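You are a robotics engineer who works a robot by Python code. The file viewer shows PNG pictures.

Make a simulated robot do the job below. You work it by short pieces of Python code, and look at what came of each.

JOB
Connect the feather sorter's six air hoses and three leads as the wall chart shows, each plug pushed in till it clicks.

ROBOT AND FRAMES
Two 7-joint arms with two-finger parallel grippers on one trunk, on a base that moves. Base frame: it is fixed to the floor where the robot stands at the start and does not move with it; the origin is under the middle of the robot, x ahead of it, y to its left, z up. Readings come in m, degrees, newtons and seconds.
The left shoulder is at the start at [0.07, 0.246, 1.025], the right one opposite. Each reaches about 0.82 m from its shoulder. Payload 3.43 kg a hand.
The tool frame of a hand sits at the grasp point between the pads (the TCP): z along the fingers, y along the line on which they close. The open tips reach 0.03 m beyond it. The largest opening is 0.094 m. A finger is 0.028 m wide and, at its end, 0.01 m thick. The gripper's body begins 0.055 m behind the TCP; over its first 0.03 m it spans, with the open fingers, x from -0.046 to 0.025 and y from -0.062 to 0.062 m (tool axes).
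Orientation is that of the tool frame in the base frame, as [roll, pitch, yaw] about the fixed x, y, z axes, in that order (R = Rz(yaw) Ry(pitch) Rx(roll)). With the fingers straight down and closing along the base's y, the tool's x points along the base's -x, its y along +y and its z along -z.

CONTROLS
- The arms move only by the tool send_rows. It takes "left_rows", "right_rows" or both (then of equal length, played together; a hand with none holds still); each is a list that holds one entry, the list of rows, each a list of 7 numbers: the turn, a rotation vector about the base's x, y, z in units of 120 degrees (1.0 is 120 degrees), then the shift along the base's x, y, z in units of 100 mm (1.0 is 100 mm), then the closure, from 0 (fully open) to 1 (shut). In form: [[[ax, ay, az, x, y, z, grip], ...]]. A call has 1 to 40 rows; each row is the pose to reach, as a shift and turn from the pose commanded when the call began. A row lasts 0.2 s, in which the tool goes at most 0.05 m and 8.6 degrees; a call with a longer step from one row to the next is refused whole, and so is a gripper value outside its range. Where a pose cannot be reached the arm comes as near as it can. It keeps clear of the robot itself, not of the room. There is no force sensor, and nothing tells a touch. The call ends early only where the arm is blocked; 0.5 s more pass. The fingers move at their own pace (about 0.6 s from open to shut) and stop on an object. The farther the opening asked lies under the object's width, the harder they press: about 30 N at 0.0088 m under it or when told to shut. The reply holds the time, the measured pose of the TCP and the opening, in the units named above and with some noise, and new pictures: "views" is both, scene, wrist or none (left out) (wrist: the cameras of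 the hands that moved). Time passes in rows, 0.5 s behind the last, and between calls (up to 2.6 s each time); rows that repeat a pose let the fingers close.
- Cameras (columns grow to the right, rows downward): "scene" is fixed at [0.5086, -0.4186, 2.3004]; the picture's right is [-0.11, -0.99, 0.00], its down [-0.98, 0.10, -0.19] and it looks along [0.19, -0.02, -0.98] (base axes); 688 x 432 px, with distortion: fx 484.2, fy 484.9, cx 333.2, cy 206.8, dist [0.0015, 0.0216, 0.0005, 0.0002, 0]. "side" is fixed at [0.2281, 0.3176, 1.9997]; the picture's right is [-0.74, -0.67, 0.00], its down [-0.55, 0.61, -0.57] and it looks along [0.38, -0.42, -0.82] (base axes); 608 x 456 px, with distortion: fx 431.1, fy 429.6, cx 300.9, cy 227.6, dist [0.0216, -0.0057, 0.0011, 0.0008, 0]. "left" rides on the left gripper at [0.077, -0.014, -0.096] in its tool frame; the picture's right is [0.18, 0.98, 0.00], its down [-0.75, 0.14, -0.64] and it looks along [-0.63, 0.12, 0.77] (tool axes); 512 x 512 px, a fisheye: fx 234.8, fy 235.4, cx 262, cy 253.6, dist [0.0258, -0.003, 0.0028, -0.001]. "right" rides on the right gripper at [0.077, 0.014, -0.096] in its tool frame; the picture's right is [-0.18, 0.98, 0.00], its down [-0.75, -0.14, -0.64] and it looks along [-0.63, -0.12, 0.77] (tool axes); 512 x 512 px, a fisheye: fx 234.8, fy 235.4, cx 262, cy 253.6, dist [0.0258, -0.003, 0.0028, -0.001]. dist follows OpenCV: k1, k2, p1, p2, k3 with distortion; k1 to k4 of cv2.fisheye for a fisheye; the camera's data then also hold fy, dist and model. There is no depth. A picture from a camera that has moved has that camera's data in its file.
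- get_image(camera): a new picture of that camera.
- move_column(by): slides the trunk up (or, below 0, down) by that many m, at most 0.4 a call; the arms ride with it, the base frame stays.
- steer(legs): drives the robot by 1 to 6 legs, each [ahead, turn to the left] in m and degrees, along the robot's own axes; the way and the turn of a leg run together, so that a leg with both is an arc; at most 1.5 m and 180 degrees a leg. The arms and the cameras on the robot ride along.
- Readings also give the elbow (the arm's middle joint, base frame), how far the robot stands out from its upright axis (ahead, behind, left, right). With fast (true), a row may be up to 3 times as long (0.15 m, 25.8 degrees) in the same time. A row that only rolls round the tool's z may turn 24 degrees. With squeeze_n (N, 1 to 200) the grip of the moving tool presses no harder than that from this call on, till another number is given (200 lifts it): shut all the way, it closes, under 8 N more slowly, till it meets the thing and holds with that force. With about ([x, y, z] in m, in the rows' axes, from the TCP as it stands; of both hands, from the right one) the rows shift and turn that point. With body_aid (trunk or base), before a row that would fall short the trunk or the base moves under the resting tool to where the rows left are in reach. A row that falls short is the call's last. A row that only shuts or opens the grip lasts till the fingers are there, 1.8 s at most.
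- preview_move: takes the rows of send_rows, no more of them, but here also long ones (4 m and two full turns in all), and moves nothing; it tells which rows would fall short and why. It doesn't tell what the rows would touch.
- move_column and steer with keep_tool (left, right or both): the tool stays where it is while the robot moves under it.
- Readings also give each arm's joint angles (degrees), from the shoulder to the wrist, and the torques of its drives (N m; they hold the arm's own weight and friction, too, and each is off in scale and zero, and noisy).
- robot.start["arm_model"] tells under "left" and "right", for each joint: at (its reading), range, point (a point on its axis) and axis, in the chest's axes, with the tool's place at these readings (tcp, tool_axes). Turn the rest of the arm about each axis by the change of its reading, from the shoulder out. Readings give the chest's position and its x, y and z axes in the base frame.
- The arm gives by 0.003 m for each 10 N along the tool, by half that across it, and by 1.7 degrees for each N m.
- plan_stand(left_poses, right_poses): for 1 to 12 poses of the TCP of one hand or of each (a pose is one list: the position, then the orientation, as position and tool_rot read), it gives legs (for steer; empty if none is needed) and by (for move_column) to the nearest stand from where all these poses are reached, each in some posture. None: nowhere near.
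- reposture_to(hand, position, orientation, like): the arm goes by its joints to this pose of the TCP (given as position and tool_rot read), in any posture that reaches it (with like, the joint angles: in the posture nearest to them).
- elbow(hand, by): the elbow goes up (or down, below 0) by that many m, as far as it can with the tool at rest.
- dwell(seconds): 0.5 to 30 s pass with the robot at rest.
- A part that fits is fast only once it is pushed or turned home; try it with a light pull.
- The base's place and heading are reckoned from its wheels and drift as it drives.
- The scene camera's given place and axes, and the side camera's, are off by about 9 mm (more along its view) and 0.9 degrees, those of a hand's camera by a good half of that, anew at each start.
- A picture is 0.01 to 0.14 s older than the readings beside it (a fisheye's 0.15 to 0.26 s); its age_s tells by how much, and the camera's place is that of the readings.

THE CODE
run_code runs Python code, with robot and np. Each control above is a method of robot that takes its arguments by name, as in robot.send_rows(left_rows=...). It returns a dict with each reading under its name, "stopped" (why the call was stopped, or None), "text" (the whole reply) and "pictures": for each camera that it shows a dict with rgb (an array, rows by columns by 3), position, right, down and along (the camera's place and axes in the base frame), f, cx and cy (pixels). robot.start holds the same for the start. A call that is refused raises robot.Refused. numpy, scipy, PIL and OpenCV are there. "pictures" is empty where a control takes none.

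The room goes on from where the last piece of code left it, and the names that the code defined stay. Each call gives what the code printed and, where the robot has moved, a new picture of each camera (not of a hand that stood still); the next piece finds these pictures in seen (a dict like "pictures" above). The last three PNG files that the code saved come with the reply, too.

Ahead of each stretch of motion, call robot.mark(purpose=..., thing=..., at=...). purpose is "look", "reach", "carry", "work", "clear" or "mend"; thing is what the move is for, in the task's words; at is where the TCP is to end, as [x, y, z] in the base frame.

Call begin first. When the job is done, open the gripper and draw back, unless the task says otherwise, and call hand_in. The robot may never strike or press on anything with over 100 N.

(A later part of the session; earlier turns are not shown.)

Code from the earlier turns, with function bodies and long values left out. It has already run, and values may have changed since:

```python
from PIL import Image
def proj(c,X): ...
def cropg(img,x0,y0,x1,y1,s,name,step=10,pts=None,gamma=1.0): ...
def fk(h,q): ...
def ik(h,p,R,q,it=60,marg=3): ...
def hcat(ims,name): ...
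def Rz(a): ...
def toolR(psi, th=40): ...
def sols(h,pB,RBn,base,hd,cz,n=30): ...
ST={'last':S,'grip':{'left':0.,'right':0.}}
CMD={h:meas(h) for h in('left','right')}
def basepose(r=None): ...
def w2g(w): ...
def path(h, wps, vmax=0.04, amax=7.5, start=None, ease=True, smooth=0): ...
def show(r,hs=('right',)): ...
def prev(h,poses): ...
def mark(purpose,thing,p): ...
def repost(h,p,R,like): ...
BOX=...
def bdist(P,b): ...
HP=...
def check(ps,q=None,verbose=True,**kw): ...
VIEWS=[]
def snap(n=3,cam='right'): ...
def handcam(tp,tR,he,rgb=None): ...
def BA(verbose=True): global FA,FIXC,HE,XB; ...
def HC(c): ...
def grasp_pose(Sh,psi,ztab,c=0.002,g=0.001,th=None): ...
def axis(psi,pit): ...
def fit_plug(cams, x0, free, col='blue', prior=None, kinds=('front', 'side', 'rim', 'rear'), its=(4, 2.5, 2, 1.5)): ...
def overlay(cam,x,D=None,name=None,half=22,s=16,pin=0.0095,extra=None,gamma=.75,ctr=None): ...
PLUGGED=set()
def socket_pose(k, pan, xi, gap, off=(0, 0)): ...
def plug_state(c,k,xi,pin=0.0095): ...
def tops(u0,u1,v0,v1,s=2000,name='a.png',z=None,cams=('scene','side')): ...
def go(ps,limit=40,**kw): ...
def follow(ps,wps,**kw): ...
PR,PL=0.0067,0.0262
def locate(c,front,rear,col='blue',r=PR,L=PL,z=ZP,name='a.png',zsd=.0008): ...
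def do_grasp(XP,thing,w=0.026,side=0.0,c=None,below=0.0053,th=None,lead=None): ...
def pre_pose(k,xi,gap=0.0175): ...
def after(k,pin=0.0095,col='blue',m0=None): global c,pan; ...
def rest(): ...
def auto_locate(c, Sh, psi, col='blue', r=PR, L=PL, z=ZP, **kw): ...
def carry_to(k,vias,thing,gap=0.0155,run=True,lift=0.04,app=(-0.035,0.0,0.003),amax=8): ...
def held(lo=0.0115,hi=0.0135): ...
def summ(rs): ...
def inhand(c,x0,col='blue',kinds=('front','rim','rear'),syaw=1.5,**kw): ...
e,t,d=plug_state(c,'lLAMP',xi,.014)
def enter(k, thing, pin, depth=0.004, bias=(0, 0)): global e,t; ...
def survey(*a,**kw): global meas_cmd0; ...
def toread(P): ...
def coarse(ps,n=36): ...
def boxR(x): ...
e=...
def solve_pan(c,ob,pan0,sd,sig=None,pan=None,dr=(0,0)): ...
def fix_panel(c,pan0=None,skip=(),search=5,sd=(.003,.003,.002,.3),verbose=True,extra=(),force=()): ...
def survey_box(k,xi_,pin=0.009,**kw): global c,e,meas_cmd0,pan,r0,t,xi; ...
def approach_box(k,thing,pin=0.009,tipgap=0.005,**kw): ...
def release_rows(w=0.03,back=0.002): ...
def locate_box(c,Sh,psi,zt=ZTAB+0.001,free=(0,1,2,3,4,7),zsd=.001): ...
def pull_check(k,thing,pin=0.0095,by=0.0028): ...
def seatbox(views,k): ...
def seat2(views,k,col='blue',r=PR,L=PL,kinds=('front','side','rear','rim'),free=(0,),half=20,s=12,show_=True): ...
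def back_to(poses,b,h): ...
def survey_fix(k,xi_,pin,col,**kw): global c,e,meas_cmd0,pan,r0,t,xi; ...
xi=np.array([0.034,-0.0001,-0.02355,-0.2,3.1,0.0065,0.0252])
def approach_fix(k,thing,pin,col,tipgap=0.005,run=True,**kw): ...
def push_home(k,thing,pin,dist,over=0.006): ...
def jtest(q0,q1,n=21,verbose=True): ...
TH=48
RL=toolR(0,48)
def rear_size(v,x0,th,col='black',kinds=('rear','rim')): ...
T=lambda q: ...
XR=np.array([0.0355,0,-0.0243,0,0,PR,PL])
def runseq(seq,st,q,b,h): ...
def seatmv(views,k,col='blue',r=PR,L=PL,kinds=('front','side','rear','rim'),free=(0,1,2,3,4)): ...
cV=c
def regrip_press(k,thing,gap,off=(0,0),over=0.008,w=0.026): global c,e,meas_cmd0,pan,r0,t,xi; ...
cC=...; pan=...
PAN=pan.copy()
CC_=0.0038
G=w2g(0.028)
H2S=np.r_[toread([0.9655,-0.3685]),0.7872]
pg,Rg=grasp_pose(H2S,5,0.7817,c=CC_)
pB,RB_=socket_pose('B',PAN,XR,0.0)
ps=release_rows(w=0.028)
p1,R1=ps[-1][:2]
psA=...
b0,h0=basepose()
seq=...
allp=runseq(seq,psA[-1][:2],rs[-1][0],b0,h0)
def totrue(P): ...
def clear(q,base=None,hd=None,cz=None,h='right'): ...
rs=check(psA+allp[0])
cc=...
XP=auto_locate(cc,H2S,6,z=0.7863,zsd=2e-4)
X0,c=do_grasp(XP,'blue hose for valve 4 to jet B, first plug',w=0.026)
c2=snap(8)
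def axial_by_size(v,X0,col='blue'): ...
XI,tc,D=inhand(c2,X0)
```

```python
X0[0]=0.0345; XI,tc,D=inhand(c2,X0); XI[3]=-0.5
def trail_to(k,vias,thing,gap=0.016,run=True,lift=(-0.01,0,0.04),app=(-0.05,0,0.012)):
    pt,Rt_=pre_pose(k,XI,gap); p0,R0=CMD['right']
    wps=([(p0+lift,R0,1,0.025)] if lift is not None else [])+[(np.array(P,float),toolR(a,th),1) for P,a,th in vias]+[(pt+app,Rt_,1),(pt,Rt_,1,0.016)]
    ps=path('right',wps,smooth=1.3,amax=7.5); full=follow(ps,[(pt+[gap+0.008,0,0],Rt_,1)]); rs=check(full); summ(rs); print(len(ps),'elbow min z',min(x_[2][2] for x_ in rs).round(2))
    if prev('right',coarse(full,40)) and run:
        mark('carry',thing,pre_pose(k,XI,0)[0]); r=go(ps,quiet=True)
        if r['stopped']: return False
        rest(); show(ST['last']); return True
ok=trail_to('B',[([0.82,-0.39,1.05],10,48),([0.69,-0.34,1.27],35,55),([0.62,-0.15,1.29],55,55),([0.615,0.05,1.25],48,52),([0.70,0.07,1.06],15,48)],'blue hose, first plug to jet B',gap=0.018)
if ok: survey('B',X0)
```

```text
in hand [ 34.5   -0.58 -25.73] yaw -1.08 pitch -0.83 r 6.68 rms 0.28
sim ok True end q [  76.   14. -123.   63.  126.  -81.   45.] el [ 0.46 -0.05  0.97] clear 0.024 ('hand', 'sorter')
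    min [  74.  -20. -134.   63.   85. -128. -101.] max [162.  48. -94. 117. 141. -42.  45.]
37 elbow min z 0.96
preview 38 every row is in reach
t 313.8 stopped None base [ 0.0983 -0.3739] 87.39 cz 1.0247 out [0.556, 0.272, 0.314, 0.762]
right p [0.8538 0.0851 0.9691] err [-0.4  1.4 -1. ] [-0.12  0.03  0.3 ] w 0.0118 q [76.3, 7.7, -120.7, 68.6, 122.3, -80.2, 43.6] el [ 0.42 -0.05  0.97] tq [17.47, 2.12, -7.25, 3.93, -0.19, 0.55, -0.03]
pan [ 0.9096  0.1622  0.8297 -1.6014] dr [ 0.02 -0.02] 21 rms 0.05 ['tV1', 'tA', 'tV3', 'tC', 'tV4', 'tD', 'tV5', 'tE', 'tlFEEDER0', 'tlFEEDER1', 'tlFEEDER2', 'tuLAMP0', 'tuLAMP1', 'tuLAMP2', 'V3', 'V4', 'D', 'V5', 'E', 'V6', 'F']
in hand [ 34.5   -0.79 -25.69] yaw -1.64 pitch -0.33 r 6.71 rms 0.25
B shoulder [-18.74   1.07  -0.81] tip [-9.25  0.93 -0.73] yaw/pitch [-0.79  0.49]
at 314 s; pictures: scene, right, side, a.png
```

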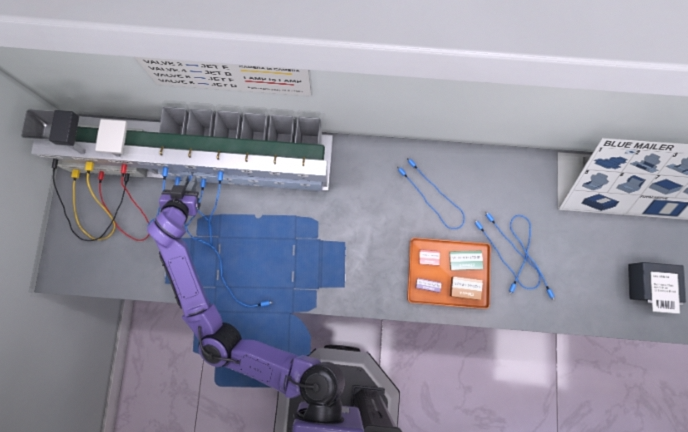

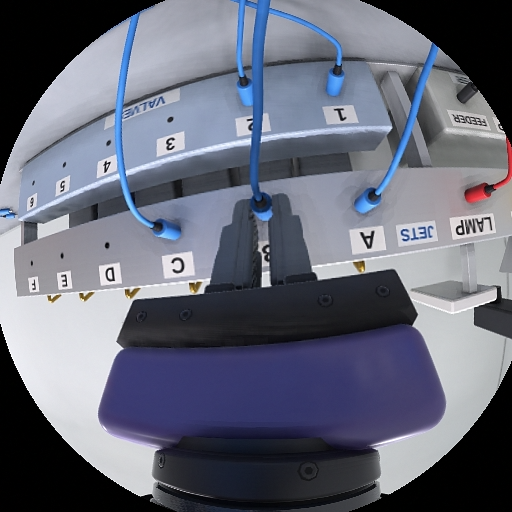

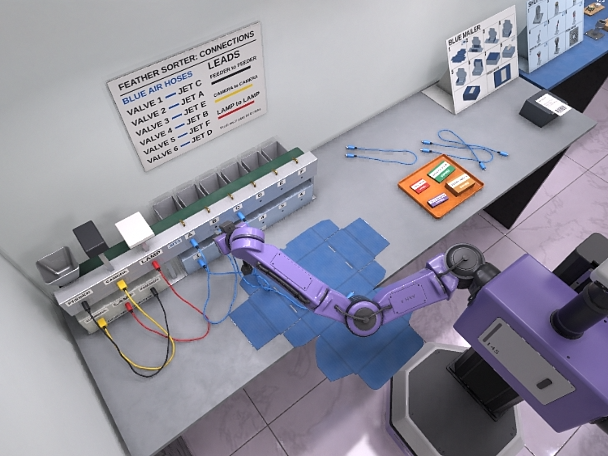

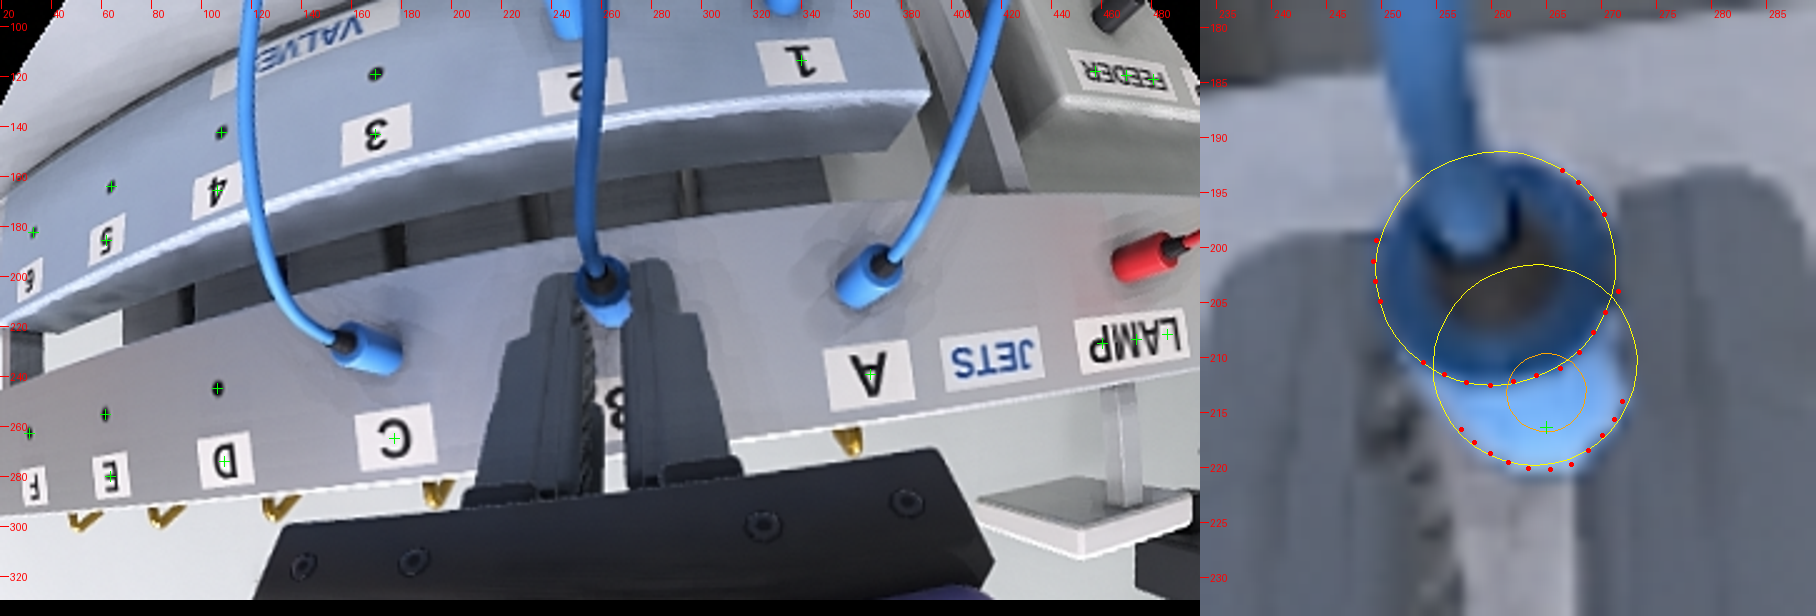

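```python
def seat_plug(k,thing,over=0.0075,bias=(0,-0.0002)):
    global xi,e,t
    xi=xi.copy(); xi[1]=-0.0002; xi[3]=-0.2; e,t,d=plug_state(c,k,xi)
    ok=enter(k,thing,0.0095,depth=0.004,bias=bias)
    if not ok:
        rest(); after(k); print('NOT IN'); return False
    e2=push_home(k,thing,0.0095,0.0055,over=over)
    xf,tc,D=inhand(c,xi); overlay(tc,xi,None,'a.png',half=25,s=12)
    corner=0.014*np.cos(np.radians(TH))+0.03*np.sin(np.radians(TH)); print('finger gap',round((xi[0]-e2[0]-corner)*1e3,2))
    return e2
cB=c; seatmv([cB,cC],'A'); seatmv([cB],'C',free=(0,)); seat2([cB],'C',kinds=('front',))
th_='blue hose plug in jet B'; e2=seat_plug('B',th_)
```

```text
A shoulder [0.56 0.55 0.38] yaw/pitch [0.6 2.2] size [ 6.7 26.2] centre [-12.53   0.42  -0.12] rms 0.25
C shoulder [-1.71  0.    0.  ] yaw/pitch [0. 0.] size [ 6.7 26.2] centre [-14.81   0.     0.  ] rms 0.49
C ('front',) [-0.68  0.    0.  ] [0. 0.] [ 6.7 26.2] rms 0.23
B shoulder [-18.75   1.65  -0.81] tip [-9.25  1.76 -0.73] yaw/pitch [0.64 0.49]
t 315.2 stopped None base [ 0.0984 -0.374 ] 87.39 cz 1.0223 out [0.555, 0.272, 0.315, 0.775]
right p [0.8664 0.0832 0.9694] err [-0.9  1.6 -1.2] [-0.25  0.33  0.15] w 0.0118 q [76.9, 10.6, -121.1, 65.4, 123.1, -80.4, 44.1] el [ 0.44 -0.05  0.97] tq [17.21, 4.04, -7.49, 4.17, -0.06, 1.28, 0.01]
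  asked 13.3 went 12.7 F [ 6.7  1.7 -0. ]
t 316.2 stopped None base [ 0.0984 -0.374 ] 87.39 cz 1.023 out [0.556, 0.272, 0.318, 0.782]
right p [0.8736 0.0836 0.97  ] err [-6.8  2.4 -0.6] [-0.45  0.94  0.02] w 0.0123 q [78.2, 12.8, -120.5, 61.9, 122.4, -80.3, 45.0] el [ 0.45 -0.05  0.98] tq [19.06, 7.34, -8.53, 5.02, -0.4, 3.13, -0.06]
  F [19.3  4.8  2.8] cmd-read along 6.3
B shoulder [0.51 0.1  0.  ] tip [10.01  0.17 -0.07] yaw/pitch [ 0.38 -0.43]
in hand [ 34.5   -0.76 -25.78] yaw -1.44 pitch -0.55 r 6.74 rms 0.22
finger gap 2.32
at 317 s; pictures: scene, right, side, a.png
```

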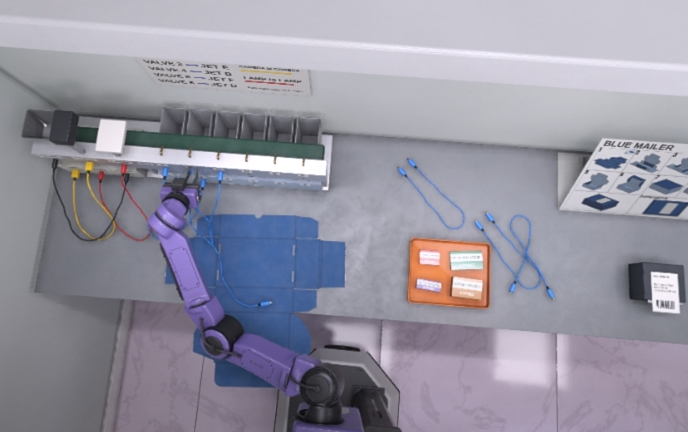

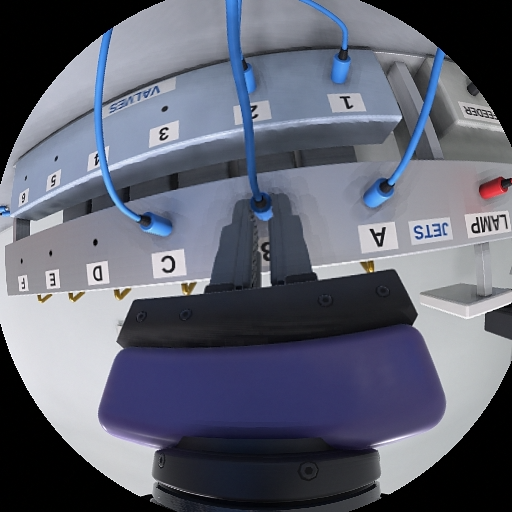

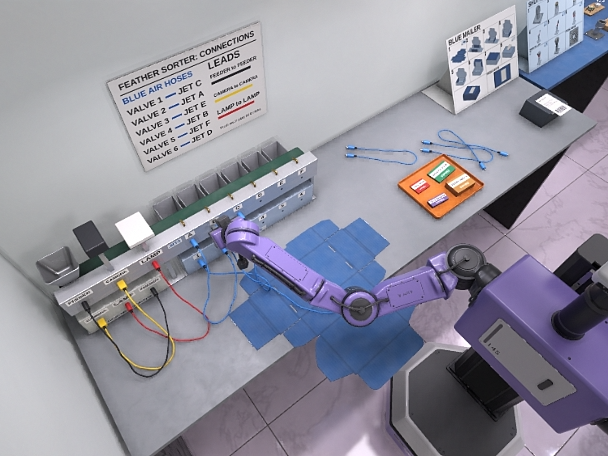

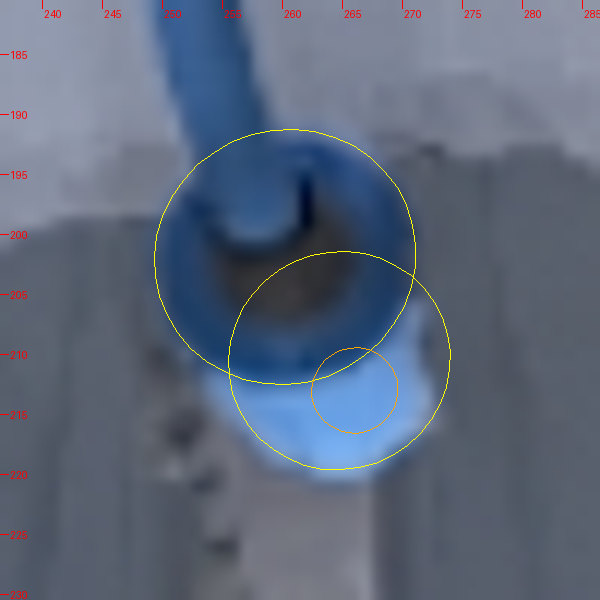

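```python
e3=pull_check('B',th_); PLUGGED.add('B')
cB2=snap(10); fix_panel(cB2,pan,verbose=False)
ims=[]
for k in('C','A'):
    ims+=seat2([cB2],k,kinds=('front',),half=22,s=18); seat2([cB2],k,kinds=('rim',)); seat2([cB2],k,kinds=('rear',)); seatmv([cB,cB2],k)
hcat(ims,'a.png')
```

```text
t 317.6 stopped None base [ 0.0983 -0.3739] 87.39 cz 1.0226 out [0.555, 0.272, 0.314, 0.781]
right p [0.8736 0.0825 0.9688] err [ 2.3  1.  -1.8] [-0.06 -0.17  0.27] w 0.0123 q [77.4, 11.3, -120.6, 64.3, 122.4, -79.1, 44.0] el [ 0.45 -0.05  0.98] tq [15.63, 2.09, -5.94, 3.92, -0.25, 0.04, -0.08]
  F [-1.5 -2.  -3.4] cmd-read along -2.7
B shoulder [ 0.48  0.   -0.05] tip [9.98 0.1  0.01] yaw/pitch [0.57 0.35]
C ('front',) [-0.68  0.    0.  ] [0. 0.] [ 6.7 26.2] rms 0.23
C ('rim',) [-4.81  0.    0.  ] [0. 0.] [ 6.7 26.2] rms 0.56
C ('rear',) [-0.52  0.    0.  ] [0. 0.] [ 6.7 26.2] rms 0.84
C shoulder [-0.71 -0.03  0.29] yaw/pitch [-0.1  3.1] size [ 6.7 26.2] centre [-13.79  -0.01  -0.43] rms 0.26
A ('front',) [0.26 0.   0.  ] [0. 0.] [ 6.7 26.2] rms 0.23
A ('rim',) [-1.03  0.    0.  ] [0. 0.] [ 6.7 26.2] rms 0.39
A ('rear',) [0.32 0.   0.  ] [0. 0.] [ 6.7 26.2] rms 0.43
A shoulder [0.73 0.43 0.31] yaw/pitch [0.1 2.2] size [ 6.7 26.2] centre [-12.36   0.4   -0.18] rms 0.27
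at 318 s; pictures: scene, side, a.png
```

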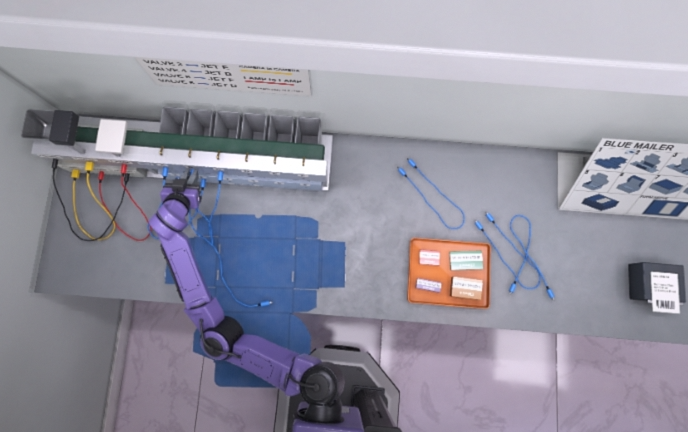

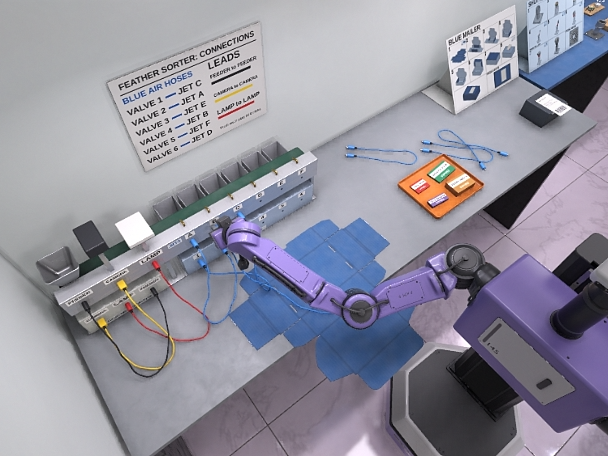

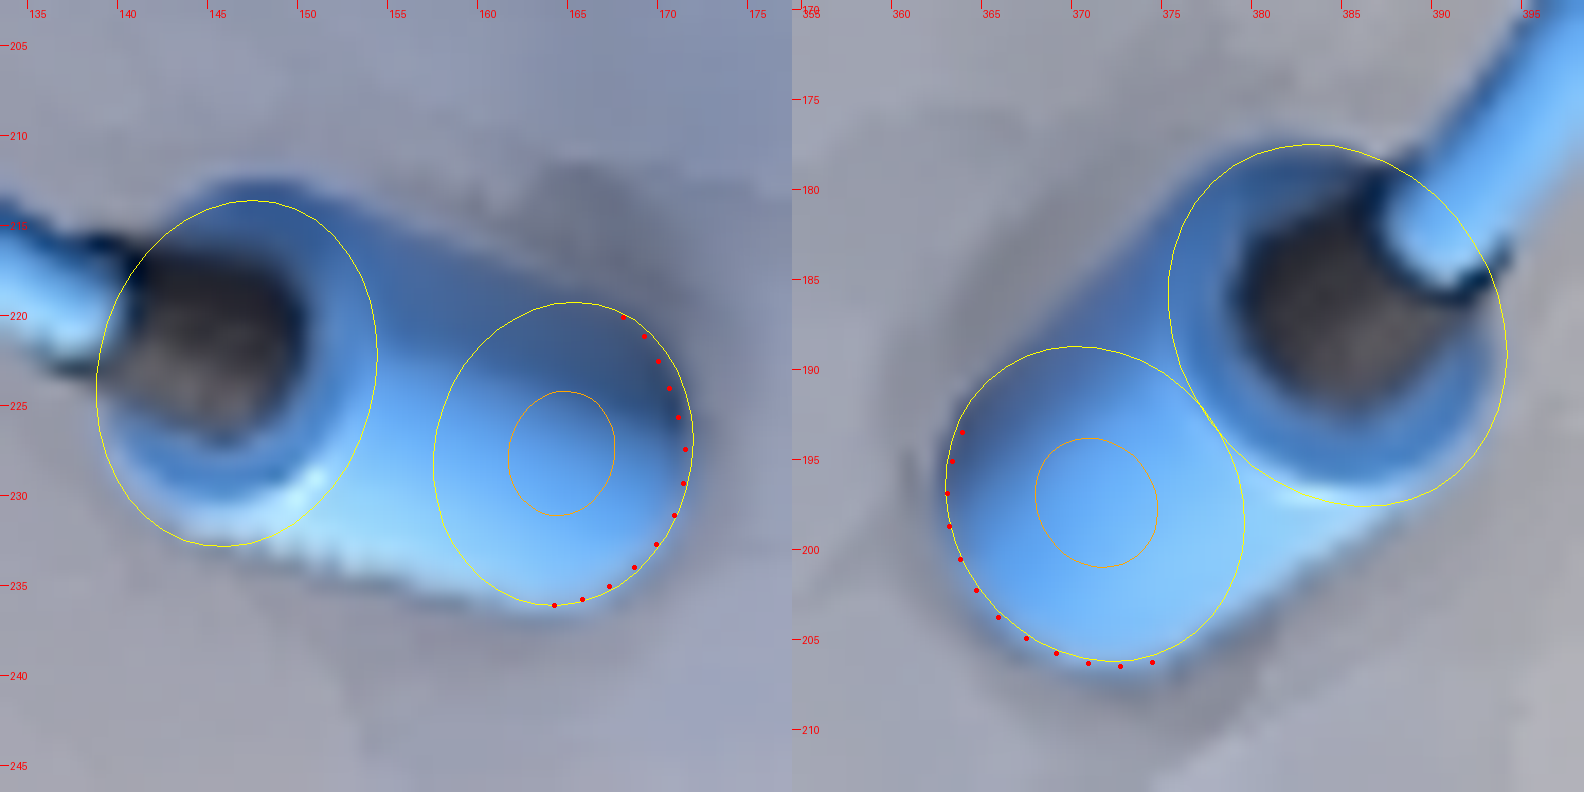

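```python
PAN=pan.copy()
tops(0.42,0.92,-0.3,0.2,1500,'a.png',z=0.789)
```

```text
at 318 s; pictures: a.png
```

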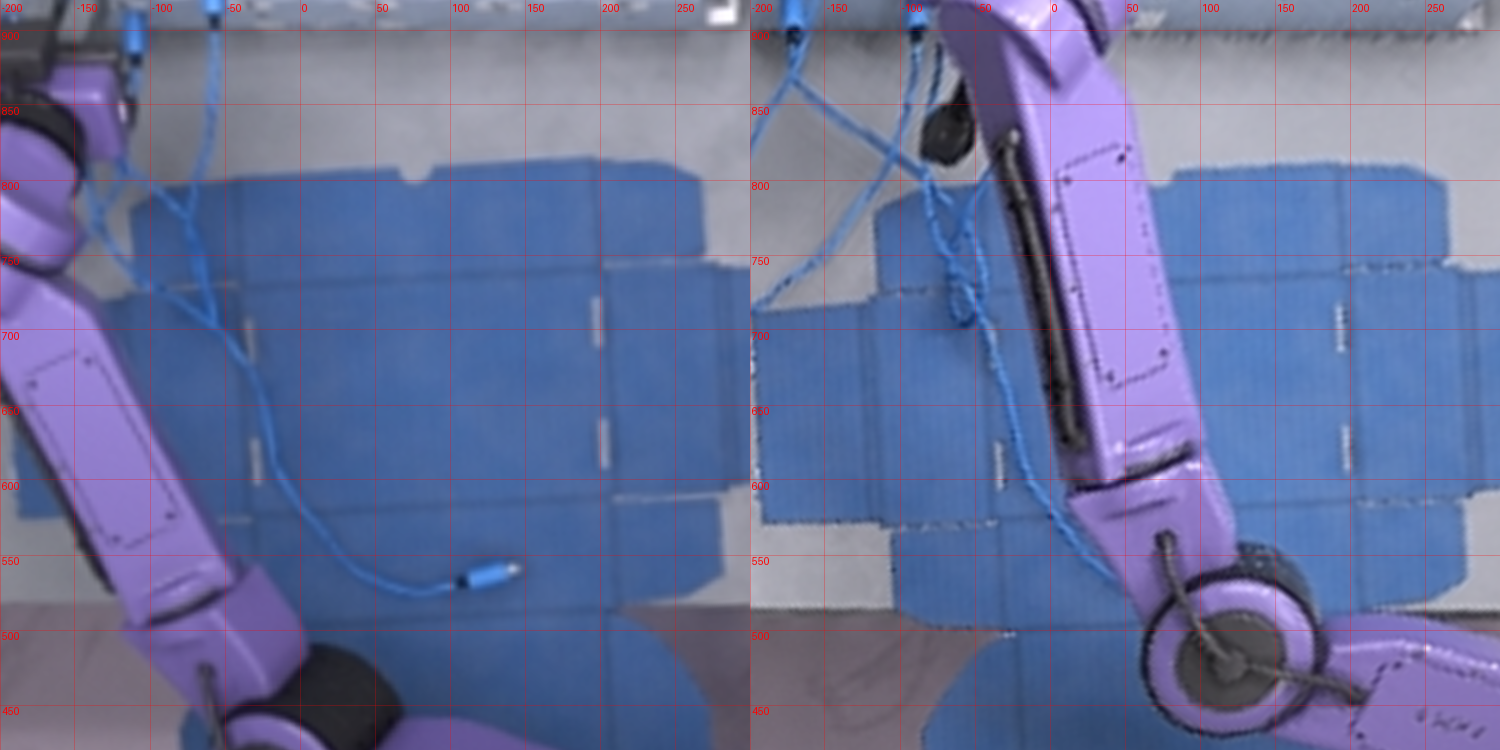

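```python
FS=np.r_[toread([0.5395,-0.138]),0.7895]; G=w2g(0.028); b0,h0=basepose()
pg,Rg=grasp_pose(FS,-77,0.7842,c=CC_); p4,R4=socket_pose('V4',PAN,XR,0.0); print(FS,pg)
ps=release_rows(w=0.028); p1,R1=ps[-1][:2]
psA=follow(ps,[(p1+[-0.05,0,0.04],R1,G,0.022),(np.array([0.72,0.0,1.0]),toolR(-35,48),G),(np.array([0.56,-0.10,0.92]),toolR(-72,48),G),(pg+[0,0,0.05],Rg,G)],smooth=1.2,amax=8)
rs=check(psA); summ(rs)
seq={'down':[(pg,Rg,G)],'V4':[(pg+[0,0,0.04],Rg,1),(np.array([0.62,-0.12,0.89]),toolR(-62,48),1),(np.array([0.72,-0.10,0.885]),toolR(-20,48),1),(p4+[-0.06,0,0.005],R4,1),(p4,R4,1)]}
allp=runseq(seq,psA[-1][:2],rs[-1][0],b0,h0)
prev('right',coarse(psA,18)+allp[0][-1:]+coarse(allp[1],20))
for q_,el,mg in sorted(sols('right',pg,Rg,b0,h0,1.0225,60),key=lambda s:-s[2])[:10]: print(q_.round(),el.round(2),round(mg),clear(q_))
```

```text
[ 0.5402 -0.1464  0.7895] [ 0.5323 -0.1118  0.8157]
sim ok False end q [  41.  -20. -135.  115.  144. -161.  140.] el [ 0.28 -0.11  0.82] clear -0.018 ('upper', 'mailer')
    min [  41.  -20. -139.   65.   99. -161.   42.] max [  79.   12. -120.  115.  144.  -79.  140.]
down sim ok False end q [  34.  -20. -134.  112.  153. -161.  149.] el [ 0.28 -0.14  0.8 ] clear -0.037 ('upper', 'mailer')
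    min [  34.  -20. -134.  112.  148. -161.  144.] max [  37.  -20. -134.  114.  153. -161.  149.]
V4 sim ok False end q [  42.   10. -117.   99.  161.  -88.   32.] el [ 0.43 -0.12  0.82] clear -0.06 ('upper', 'mailer')
    min [  27.  -20. -143.   99.  147. -161.   32.] max [  42.   10. -117.  121.  161.  -88.  145.]
preview 33 every row is in reach
[147.  71.  12. 116.  54. 141. -39.] [ 0.62 -0.25  1.09] 23 (0.019247064869402752, 'hand', 'mailer')
[ 150.   39.   -7.  116.  -19. -102. -146.] [ 0.54 -0.19  1.2 ] 20 (0.019255743339665066, 'hand', 'mailer')
[138.  -2. -24. 116. 146.  76. -52.] [ 0.36 -0.1   1.22] 18 (0.019298899041216733, 'hand', 'mailer')
[143.  76.  18. 116.  44. 150. -45.] [ 0.63 -0.26  1.07] 14 (0.0193353914537302, 'hand', 'mailer')
[143.  76.  19. 116.  43. 151. -46.] [ 0.63 -0.26  1.07] 13 (0.019272094889813185, 'hand', 'mailer')
[133. -12. -31. 116.  22. -75. 159.] [ 0.31 -0.09  1.2 ] 11 (0.01928205276032957, 'hand', 'mailer')
[133. -12. -31. 116.  22. -75. 159.] [ 0.31 -0.09  1.2 ] 11 (0.019285449988827752, 'hand', 'mailer')
[135.  -8. -29. 116.  17. -75. 163.] [ 0.33 -0.09  1.21] 9 (0.019317529939279376, 'hand', 'mailer')
[ 137.   79.   25.  116.   -7. -158.  -93.] [ 0.63 -0.26  1.05] 6 (0.019264568079714994, 'hand', 'mailer')
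[ 137.   79.   26.  116.   -7. -159.  -92.] [ 0.63 -0.26  1.05] 5 (0.019291976412317613, 'hand', 'mailer')
at 318 s; pictures: scene, side
```

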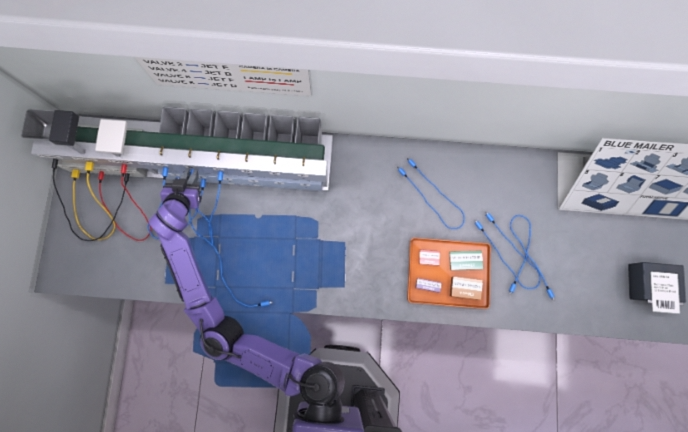

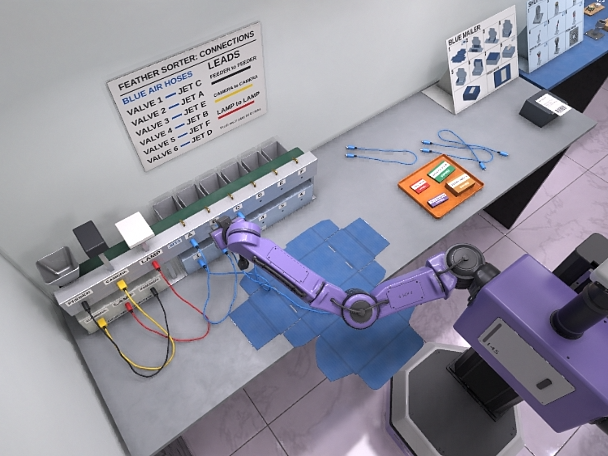

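```python
def ikb(p,R,like,cz=None):
    b,h=basepose(); cz=cz or ST['last']['chest position'][2]
    q_,ok=ik('right',(p-np.r_[b,cz])@Rz(h),Rz(h).T@R,np.radians(like)); return np.degrees(q_),ok
psA=follow(ps,[(p1+[-0.05,0,0.04],R1,G,0.022),(np.array([0.77,0.06,1.03]),toolR(-12,48),G)],smooth=1.0,amax=8); rs=check(psA); qa=rs[-1][0]
for like in([135,-10,-32,116,20,-76,158],[128,-16,-40,116,30,-80,152]):
    qh,ok=ikb(pg+[0,0,0.052],Rg,like); print(qh.round(),ok,end=''); jtest(qa,qh)
    _=runseq(seq,(pg+[0,0,0.052],Rg),qh,b0,h0)
```

```text
sim ok True end q [  80.   -4. -125.   81.  113.  -94.   54.] el [ 0.36 -0.03  0.99] clear 0.062 ('hand', 'sorter')
[141. -14. -32. 118.  22. -83. 160.] True  dev 0.099 sink 0.006 clear (0.07118638057300686, 'hand', 'mailer') max [0.78 0.06 1.03]
down sim ok True end q [133. -11. -30. 116.  21. -75. 160.] el [ 0.32 -0.09  1.2 ] clear 0.019 ('hand', 'mailer')
    min [133. -13. -31. 116.  21. -79. 160.] max [137. -11. -30. 117.  21. -75. 160.]
V4 sim ok True end q [132.  18. -56.  99. -56.  -5. 105.] el [ 0.47 -0.11  1.19] clear 0.039 ('hand', 'mailer')
    min [131. -12. -56.  99. -56. -78. 105.] max [143.  18. -31. 121.  21.  -3. 160.]
[136. -20. -37. 118.  29. -83. 153.] True  dev 0.083 sink 0.003 clear (0.07118206548380956, 'hand', 'mailer') max [0.77 0.06 1.03]
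down sim ok True end q [129. -17. -35. 116.  29. -76. 153.] el [ 0.29 -0.08  1.18] clear 0.019 ('hand', 'mailer')
    min [129. -19. -36. 116.  29. -79. 153.] max [133. -17. -35. 117.  29. -76. 153.]
V4 sim ok True end q [131.  17. -56.  99. -39.  -3.  89.] el [ 0.46 -0.11  1.19] clear 0.039 ('hand', 'mailer')
    min [131. -18. -57.  99. -39. -78.  89.] max [138.  17. -36. 121.  29.  -2. 153.]
at 318 s; pictures: none, as the robot has not moved
```

```python
if prev('right',psA):
    mark('clear','blue hose plug in jet B',psA[-1][0]); go(psA,quiet=True)
    qh,ok=ikb(pg+[0,0,0.052],Rg,[133,-12,-34,116,23,-77,157]); print(qh.round(),ok); dev,cl=jtest(ST['last']['right_joint angles'],qh)
    if ok and cl[0]>0.04:
        mark('reach','blue hose for valve 4, second plug',pg); repost('right',pg+[0,0,0.052],Rg,qh); rest(); cc=snap(8)
        hc=HC(cc); fr_,rr_=proj(hc,[FS,FS-axis(-77,0)*PL]); print(fr_,rr_)
        cropg(cc['rgb'],200,90,310,200,9,'b.png',5,pts=[fr_,rr_])
```

```text
preview 9 every row is in reach
[139. -16. -34. 118.  24. -83. 158.] True
  dev 0.094 sink 0.004 clear (0.07118852363964134, 'hand', 'mailer') max [0.77 0.07 1.03]
t 322.8 stopped None base [ 0.0983 -0.3739] 87.39 cz 1.023 out [0.487, 0.272, 0.313, 0.458]
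right p [ 0.5327 -0.1104  0.8681] err [0.5 1.4 0.4] [-0.11  0.04  0.12] w 0.0283 q [140.1, -14.8, -32.1, 116.9, 22.9, -83.7, 160.1] el [ 0.3  -0.12  1.23] tq [12.44, -1.04, -3.79, -4.03, -0.32, -0.58, 0.02]
[255.8277 147.2126] [250.2081 130.2331]
at 323 s; pictures: scene, right, side, b.png
```

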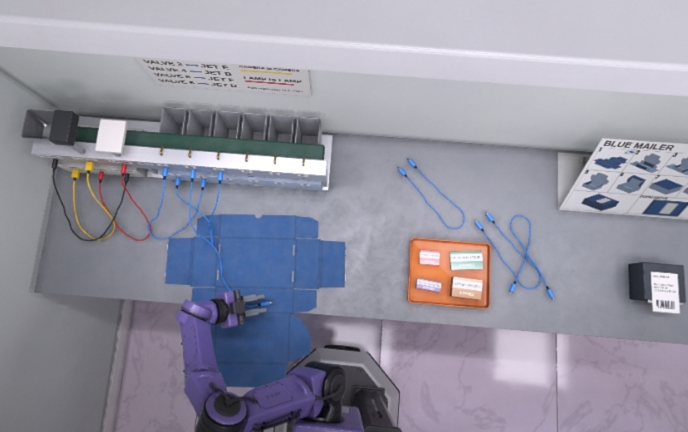

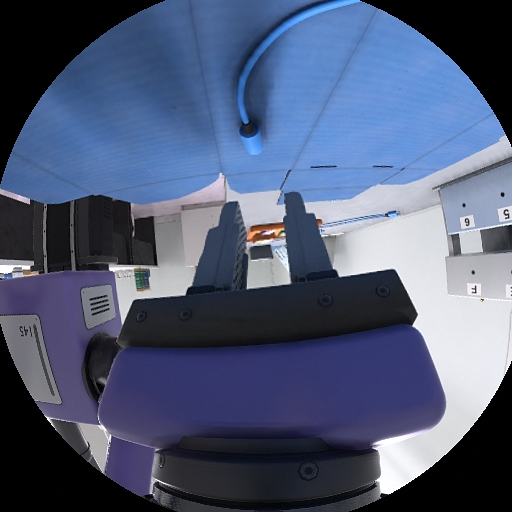

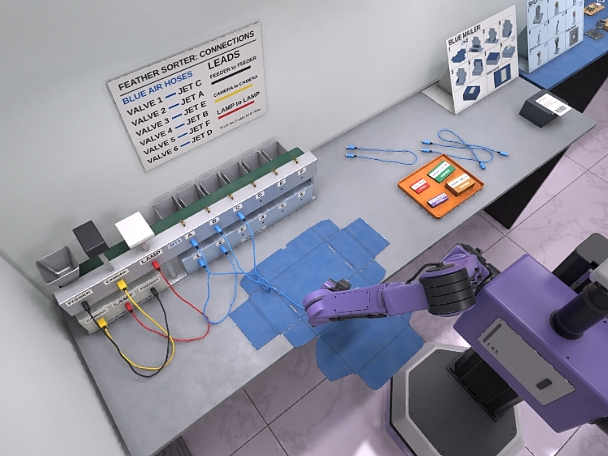

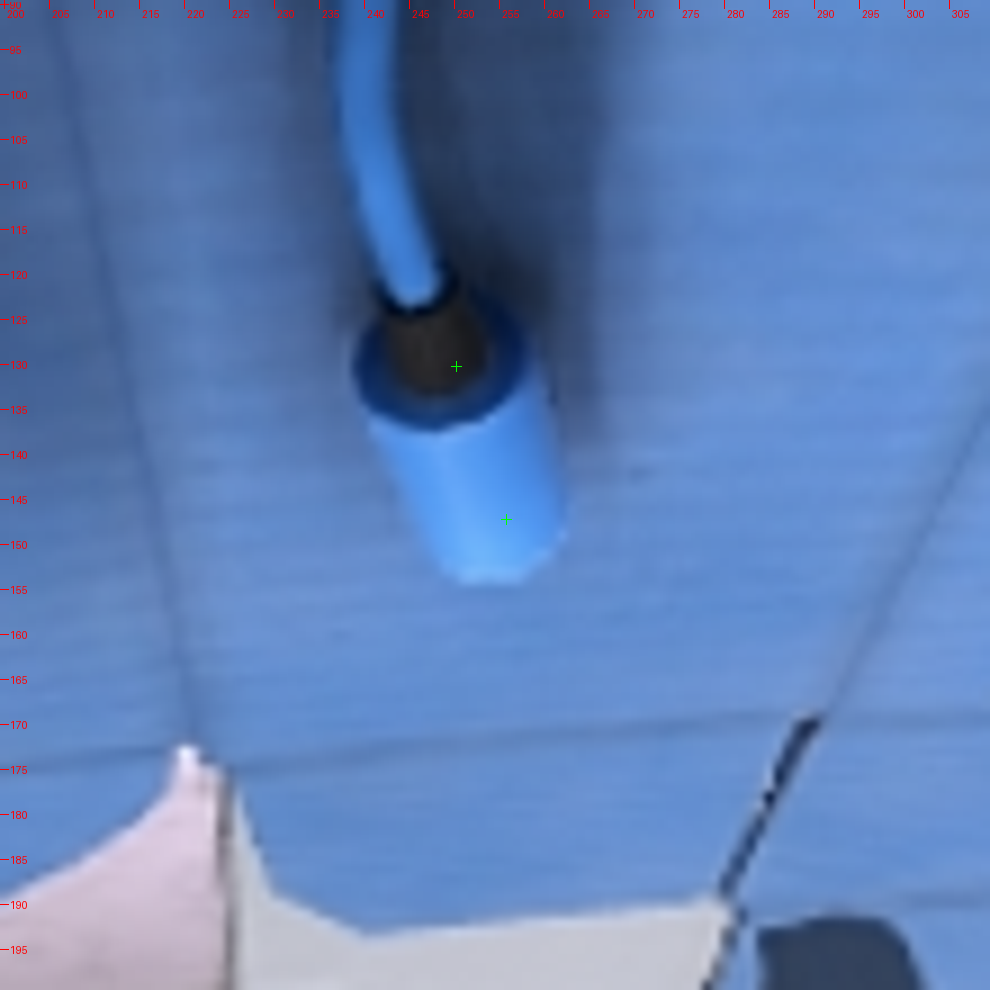

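```python
XP=locate(cc,(254.3,146.5),(248.3,129),z=0.7895,zsd=4e-4); a=Image.open('a.png').copy()
X0,c=do_grasp(XP,'blue hose for valve 4, second plug',w=0.026)
print(held()); c2=snap(8); XI,tc,D=inhand(c2,X0); axial_by_size(c2,XI)
hcat([a.crop((0,0,700,700)),overlay(tc,XI,D[0],half=25,s=14)],'a.png')
```

```text
plug [  0.5387  -0.1447   0.7891 -77.5734  -0.6045   0.0067   0.0262] rms 0.3 | free size [-78.17    -4.7173   0.0065   0.0302]
sim ok True end q [132. -12. -31. 116.  22. -75. 160.] el [ 0.31 -0.08  1.2 ] clear 0.018 ('hand', 'mailer')
t 325.2 stopped None base [ 0.0983 -0.3739] 87.39 cz 1.023 out [0.488, 0.272, 0.313, 0.457]
right p [ 0.5315 -0.1105  0.8131] err [ 0.9  1.1 -1. ] [-0.17 -0.17  0.01] w 0.0127 q [131.7, -12.7, -30.6, 114.7, 23.3, -76.5, 160.4] el [ 0.31 -0.09  1.19] tq [13.22, -1.01, -4.13, -2.95, -0.31, -0.51, 0.0]
expected in hand [ 34.9  -0.6 -24.1]
True
in hand [ 34.93  -1.21 -24.95] yaw -3.18 pitch -2.16 r 6.64 rms 0.24
rear r [6.6]
at 325 s; pictures: scene, right, side, a.png
```

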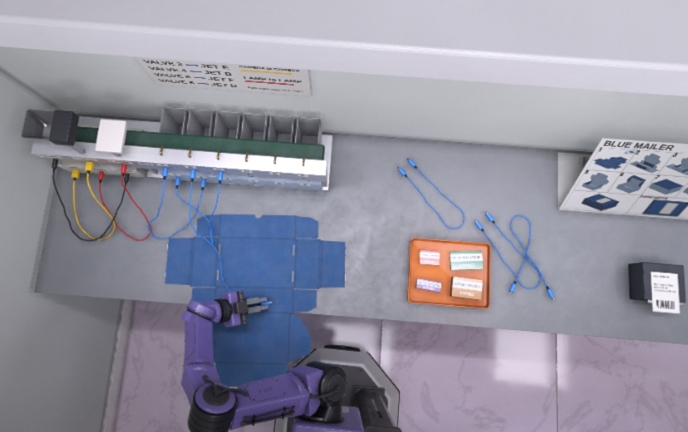

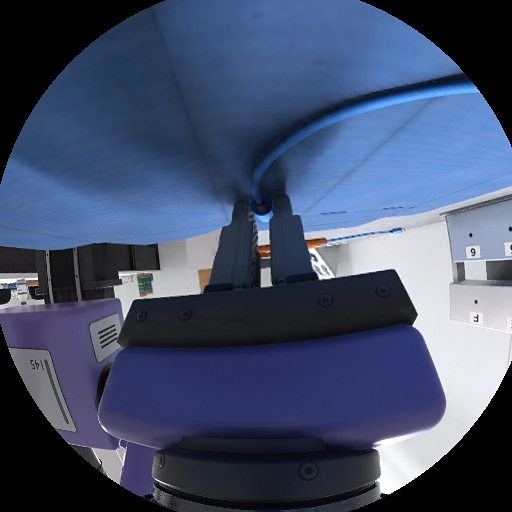

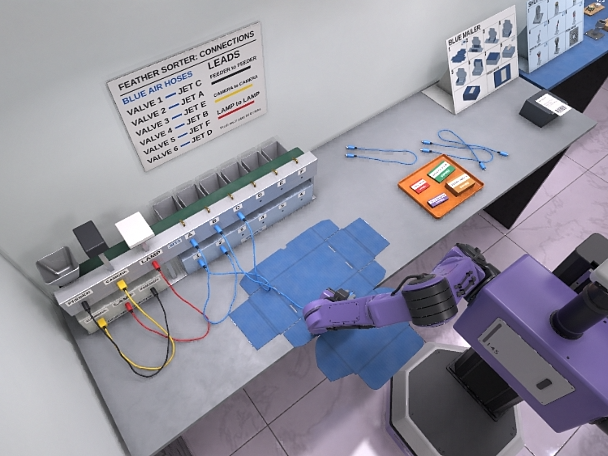

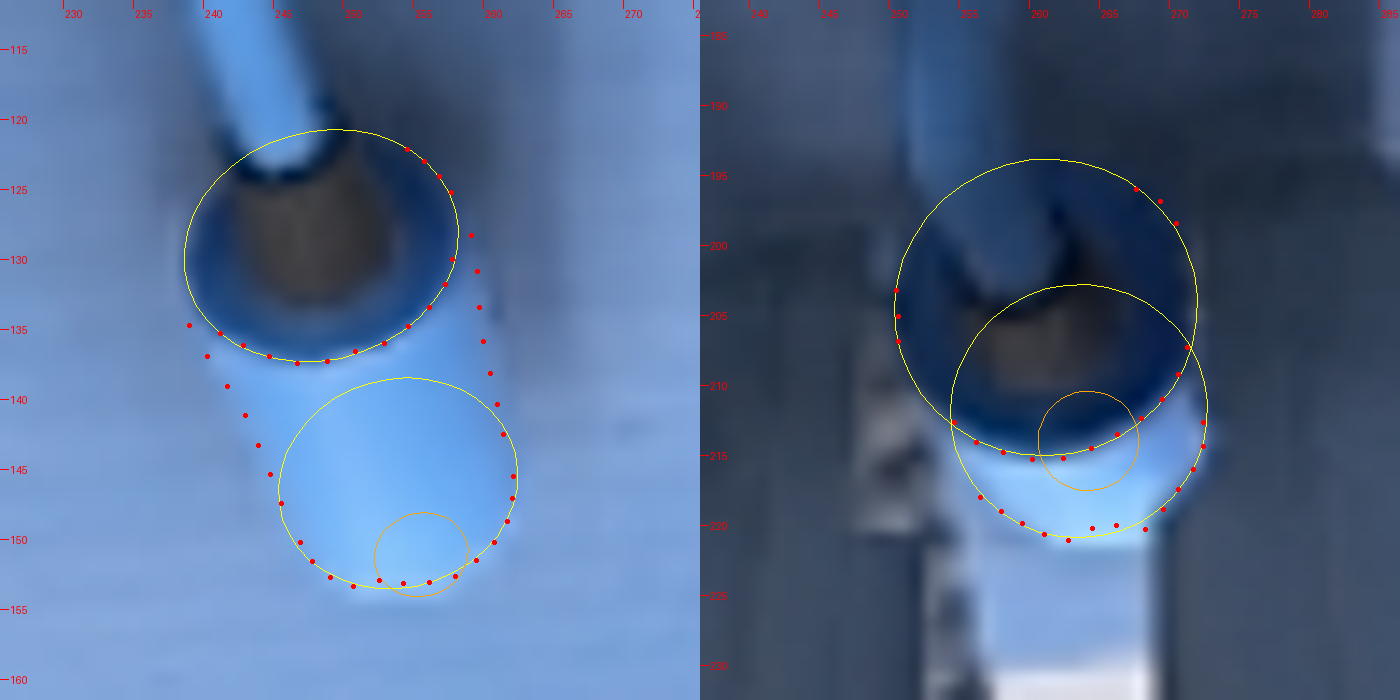

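```python
X0[0]=0.035; XI=np.array([0.035,-0.0002,-0.0247,-0.2,-0.8,PR,PL])
ok=carry_to('V4',[([0.57,-0.145,0.865],-68),([0.66,-0.13,0.88],-40),([0.76,-0.088,0.86],-8)],'blue hose, second plug to valve 4',gap=0.018)
if ok: survey('V4',X0)
```

```text
sim ok True end q [129.  12. -57. 103. -54.  -1. 105.] el [ 0.44 -0.09  1.18] clear 0.03 ('hand', 'mailer')
q6 [-77, -78, -67, -52, -33, -13, -1, 0]
preview 16 every row is in reach
t 329.5 stopped None base [ 0.0984 -0.374 ] 87.39 cz 1.0229 out [0.417, 0.272, 0.313, 0.767]
right p [ 0.8512 -0.0758  0.8534] err [1.  0.8 0.6] [ 0.2  -0.01 -0.13] w 0.0127 q [129.0, 11.9, -56.2, 102.7, -50.6, -1.7, 102.9] el [ 0.44 -0.1   1.18] tq [12.16, -5.58, -5.56, -5.03, 0.03, -0.06, 0.02]
pan [ 0.9099  0.1627  0.8307 -1.6787] dr [ 0.02 -0.03] 9 rms 0.02 ['tV1', 'tV2', 'tB', 'tV3', 'tV5', 'tV6', 'V3', 'V5', 'V6']
in hand [ 35.    -1.24 -24.76] yaw -2.86 pitch -1.68 r 6.62 rms 0.28
V4 shoulder [-16.32  -1.21  -1.51] tip [-6.83 -1.65 -1.65] yaw/pitch [-2.66 -0.85]
at 329 s; pictures: scene, right, side, a.png
```

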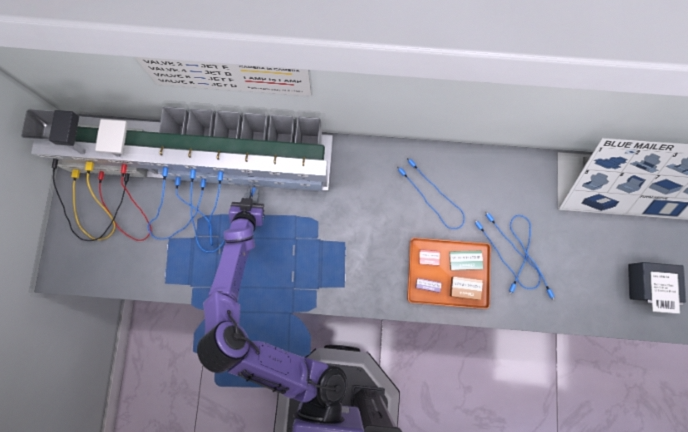

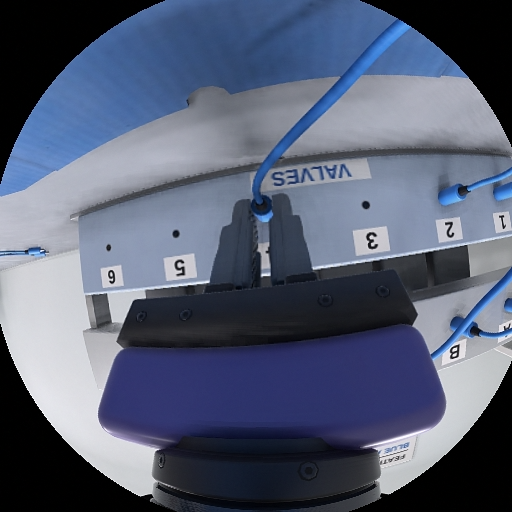

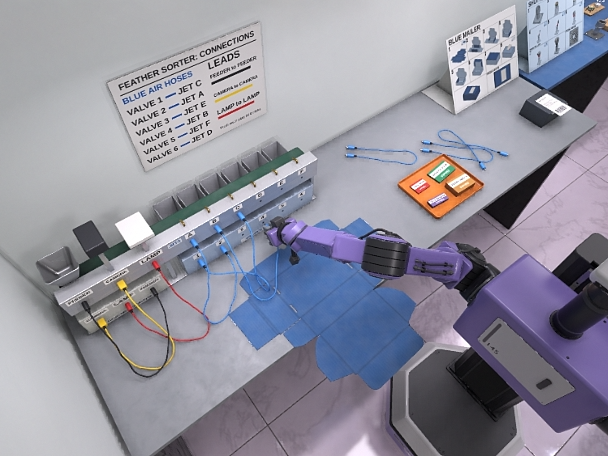

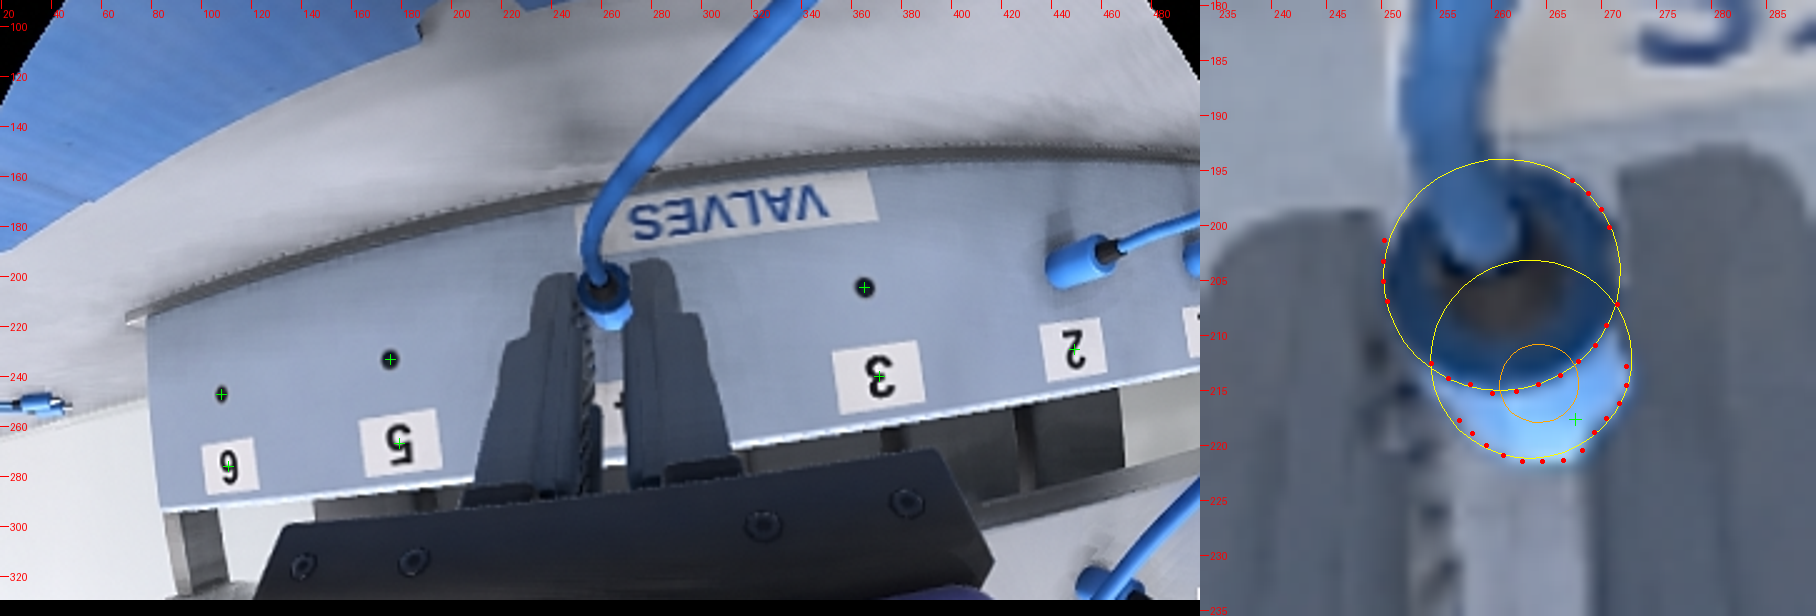

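```python
th_='blue hose plug in valve 4'; xi[2]+=0.0002; xi[4]=-1.0
seatmv([c,cV][:1]+[cC],'V2')
e2=seat_plug('V4',th_,over=0.008)
if e2 is not False and e2[0]>-0.0015:
    e3=pull_check('V4',th_)
```

```text
V2 shoulder [0.09 0.06 0.43] yaw/pitch [ 0.6 -0.7] size [ 6.7 26.2] centre [-13.01  -0.07   0.59] rms 0.22
V4 shoulder [-16.32  -0.17  -1.31] tip [-6.82 -0.17 -1.33] yaw/pitch [-0.   -0.17]
t 330.6 stopped None base [ 0.0984 -0.374 ] 87.39 cz 1.0229 out [0.417, 0.272, 0.314, 0.775]
right p [ 0.8602 -0.0773  0.8536] err [-0.9 -0.4 -0.3] [ 0.2   0.09 -0.13] w 0.0127 q [130.2, 14.2, -55.8, 100.7, -50.9, -3.3, 101.9] el [ 0.46 -0.11  1.19] tq [12.71, -5.68, -5.96, -6.81, -0.08, -0.11, -0.03]
  asked 10.8 went 8.9 F [ 5.   2.  -0.3]
t 331.7 stopped None base [ 0.0984 -0.374 ] 87.39 cz 1.0219 out [0.417, 0.272, 0.317, 0.783]
right p [ 0.8656 -0.0764  0.8548] err [-9.   0.8  0.9] [ 0.09  0.8  -0.08] w 0.0127 q [132.2, 17.6, -54.8, 98.3, -51.2, -5.6, 100.2] el [ 0.47 -0.12  1.19] tq [13.25, -6.84, -10.35, -11.63, -0.28, -0.21, -0.09]
  F [19.6  3.1  2.9] cmd-read along 10.0
V4 shoulder [-0.69  0.13  0.04] tip [ 8.8   0.13 -0.14] yaw/pitch [-0.03 -1.09]
in hand [ 35.    -1.3  -24.71] yaw -3.12 pitch -1.42 r 6.64 rms 0.27
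finger gap 4.03
t 333.3 stopped None base [ 0.0983 -0.3739] 87.39 cz 1.0225 out [0.417, 0.272, 0.311, 0.782]
right p [ 0.8666 -0.0769  0.8537] err [ 4.8 -0.  -0.2] [ 0.33 -0.21 -0.08] w 0.0127 q [129.7, 14.7, -56.1, 99.8, -50.4, -2.9, 101.3] el [ 0.46 -0.11  1.19] tq [12.08, -6.64, -3.57, -3.45, 0.14, 0.04, 0.03]
  F [-8.7 -0.2  0.9] cmd-read along -3.8
V4 shoulder [-0.65  0.12 -0.04] tip [ 8.85  0.12 -0.04] yaw/pitch [-0.01 -0.03]
at 333 s; pictures: scene, right, side, a.png
```

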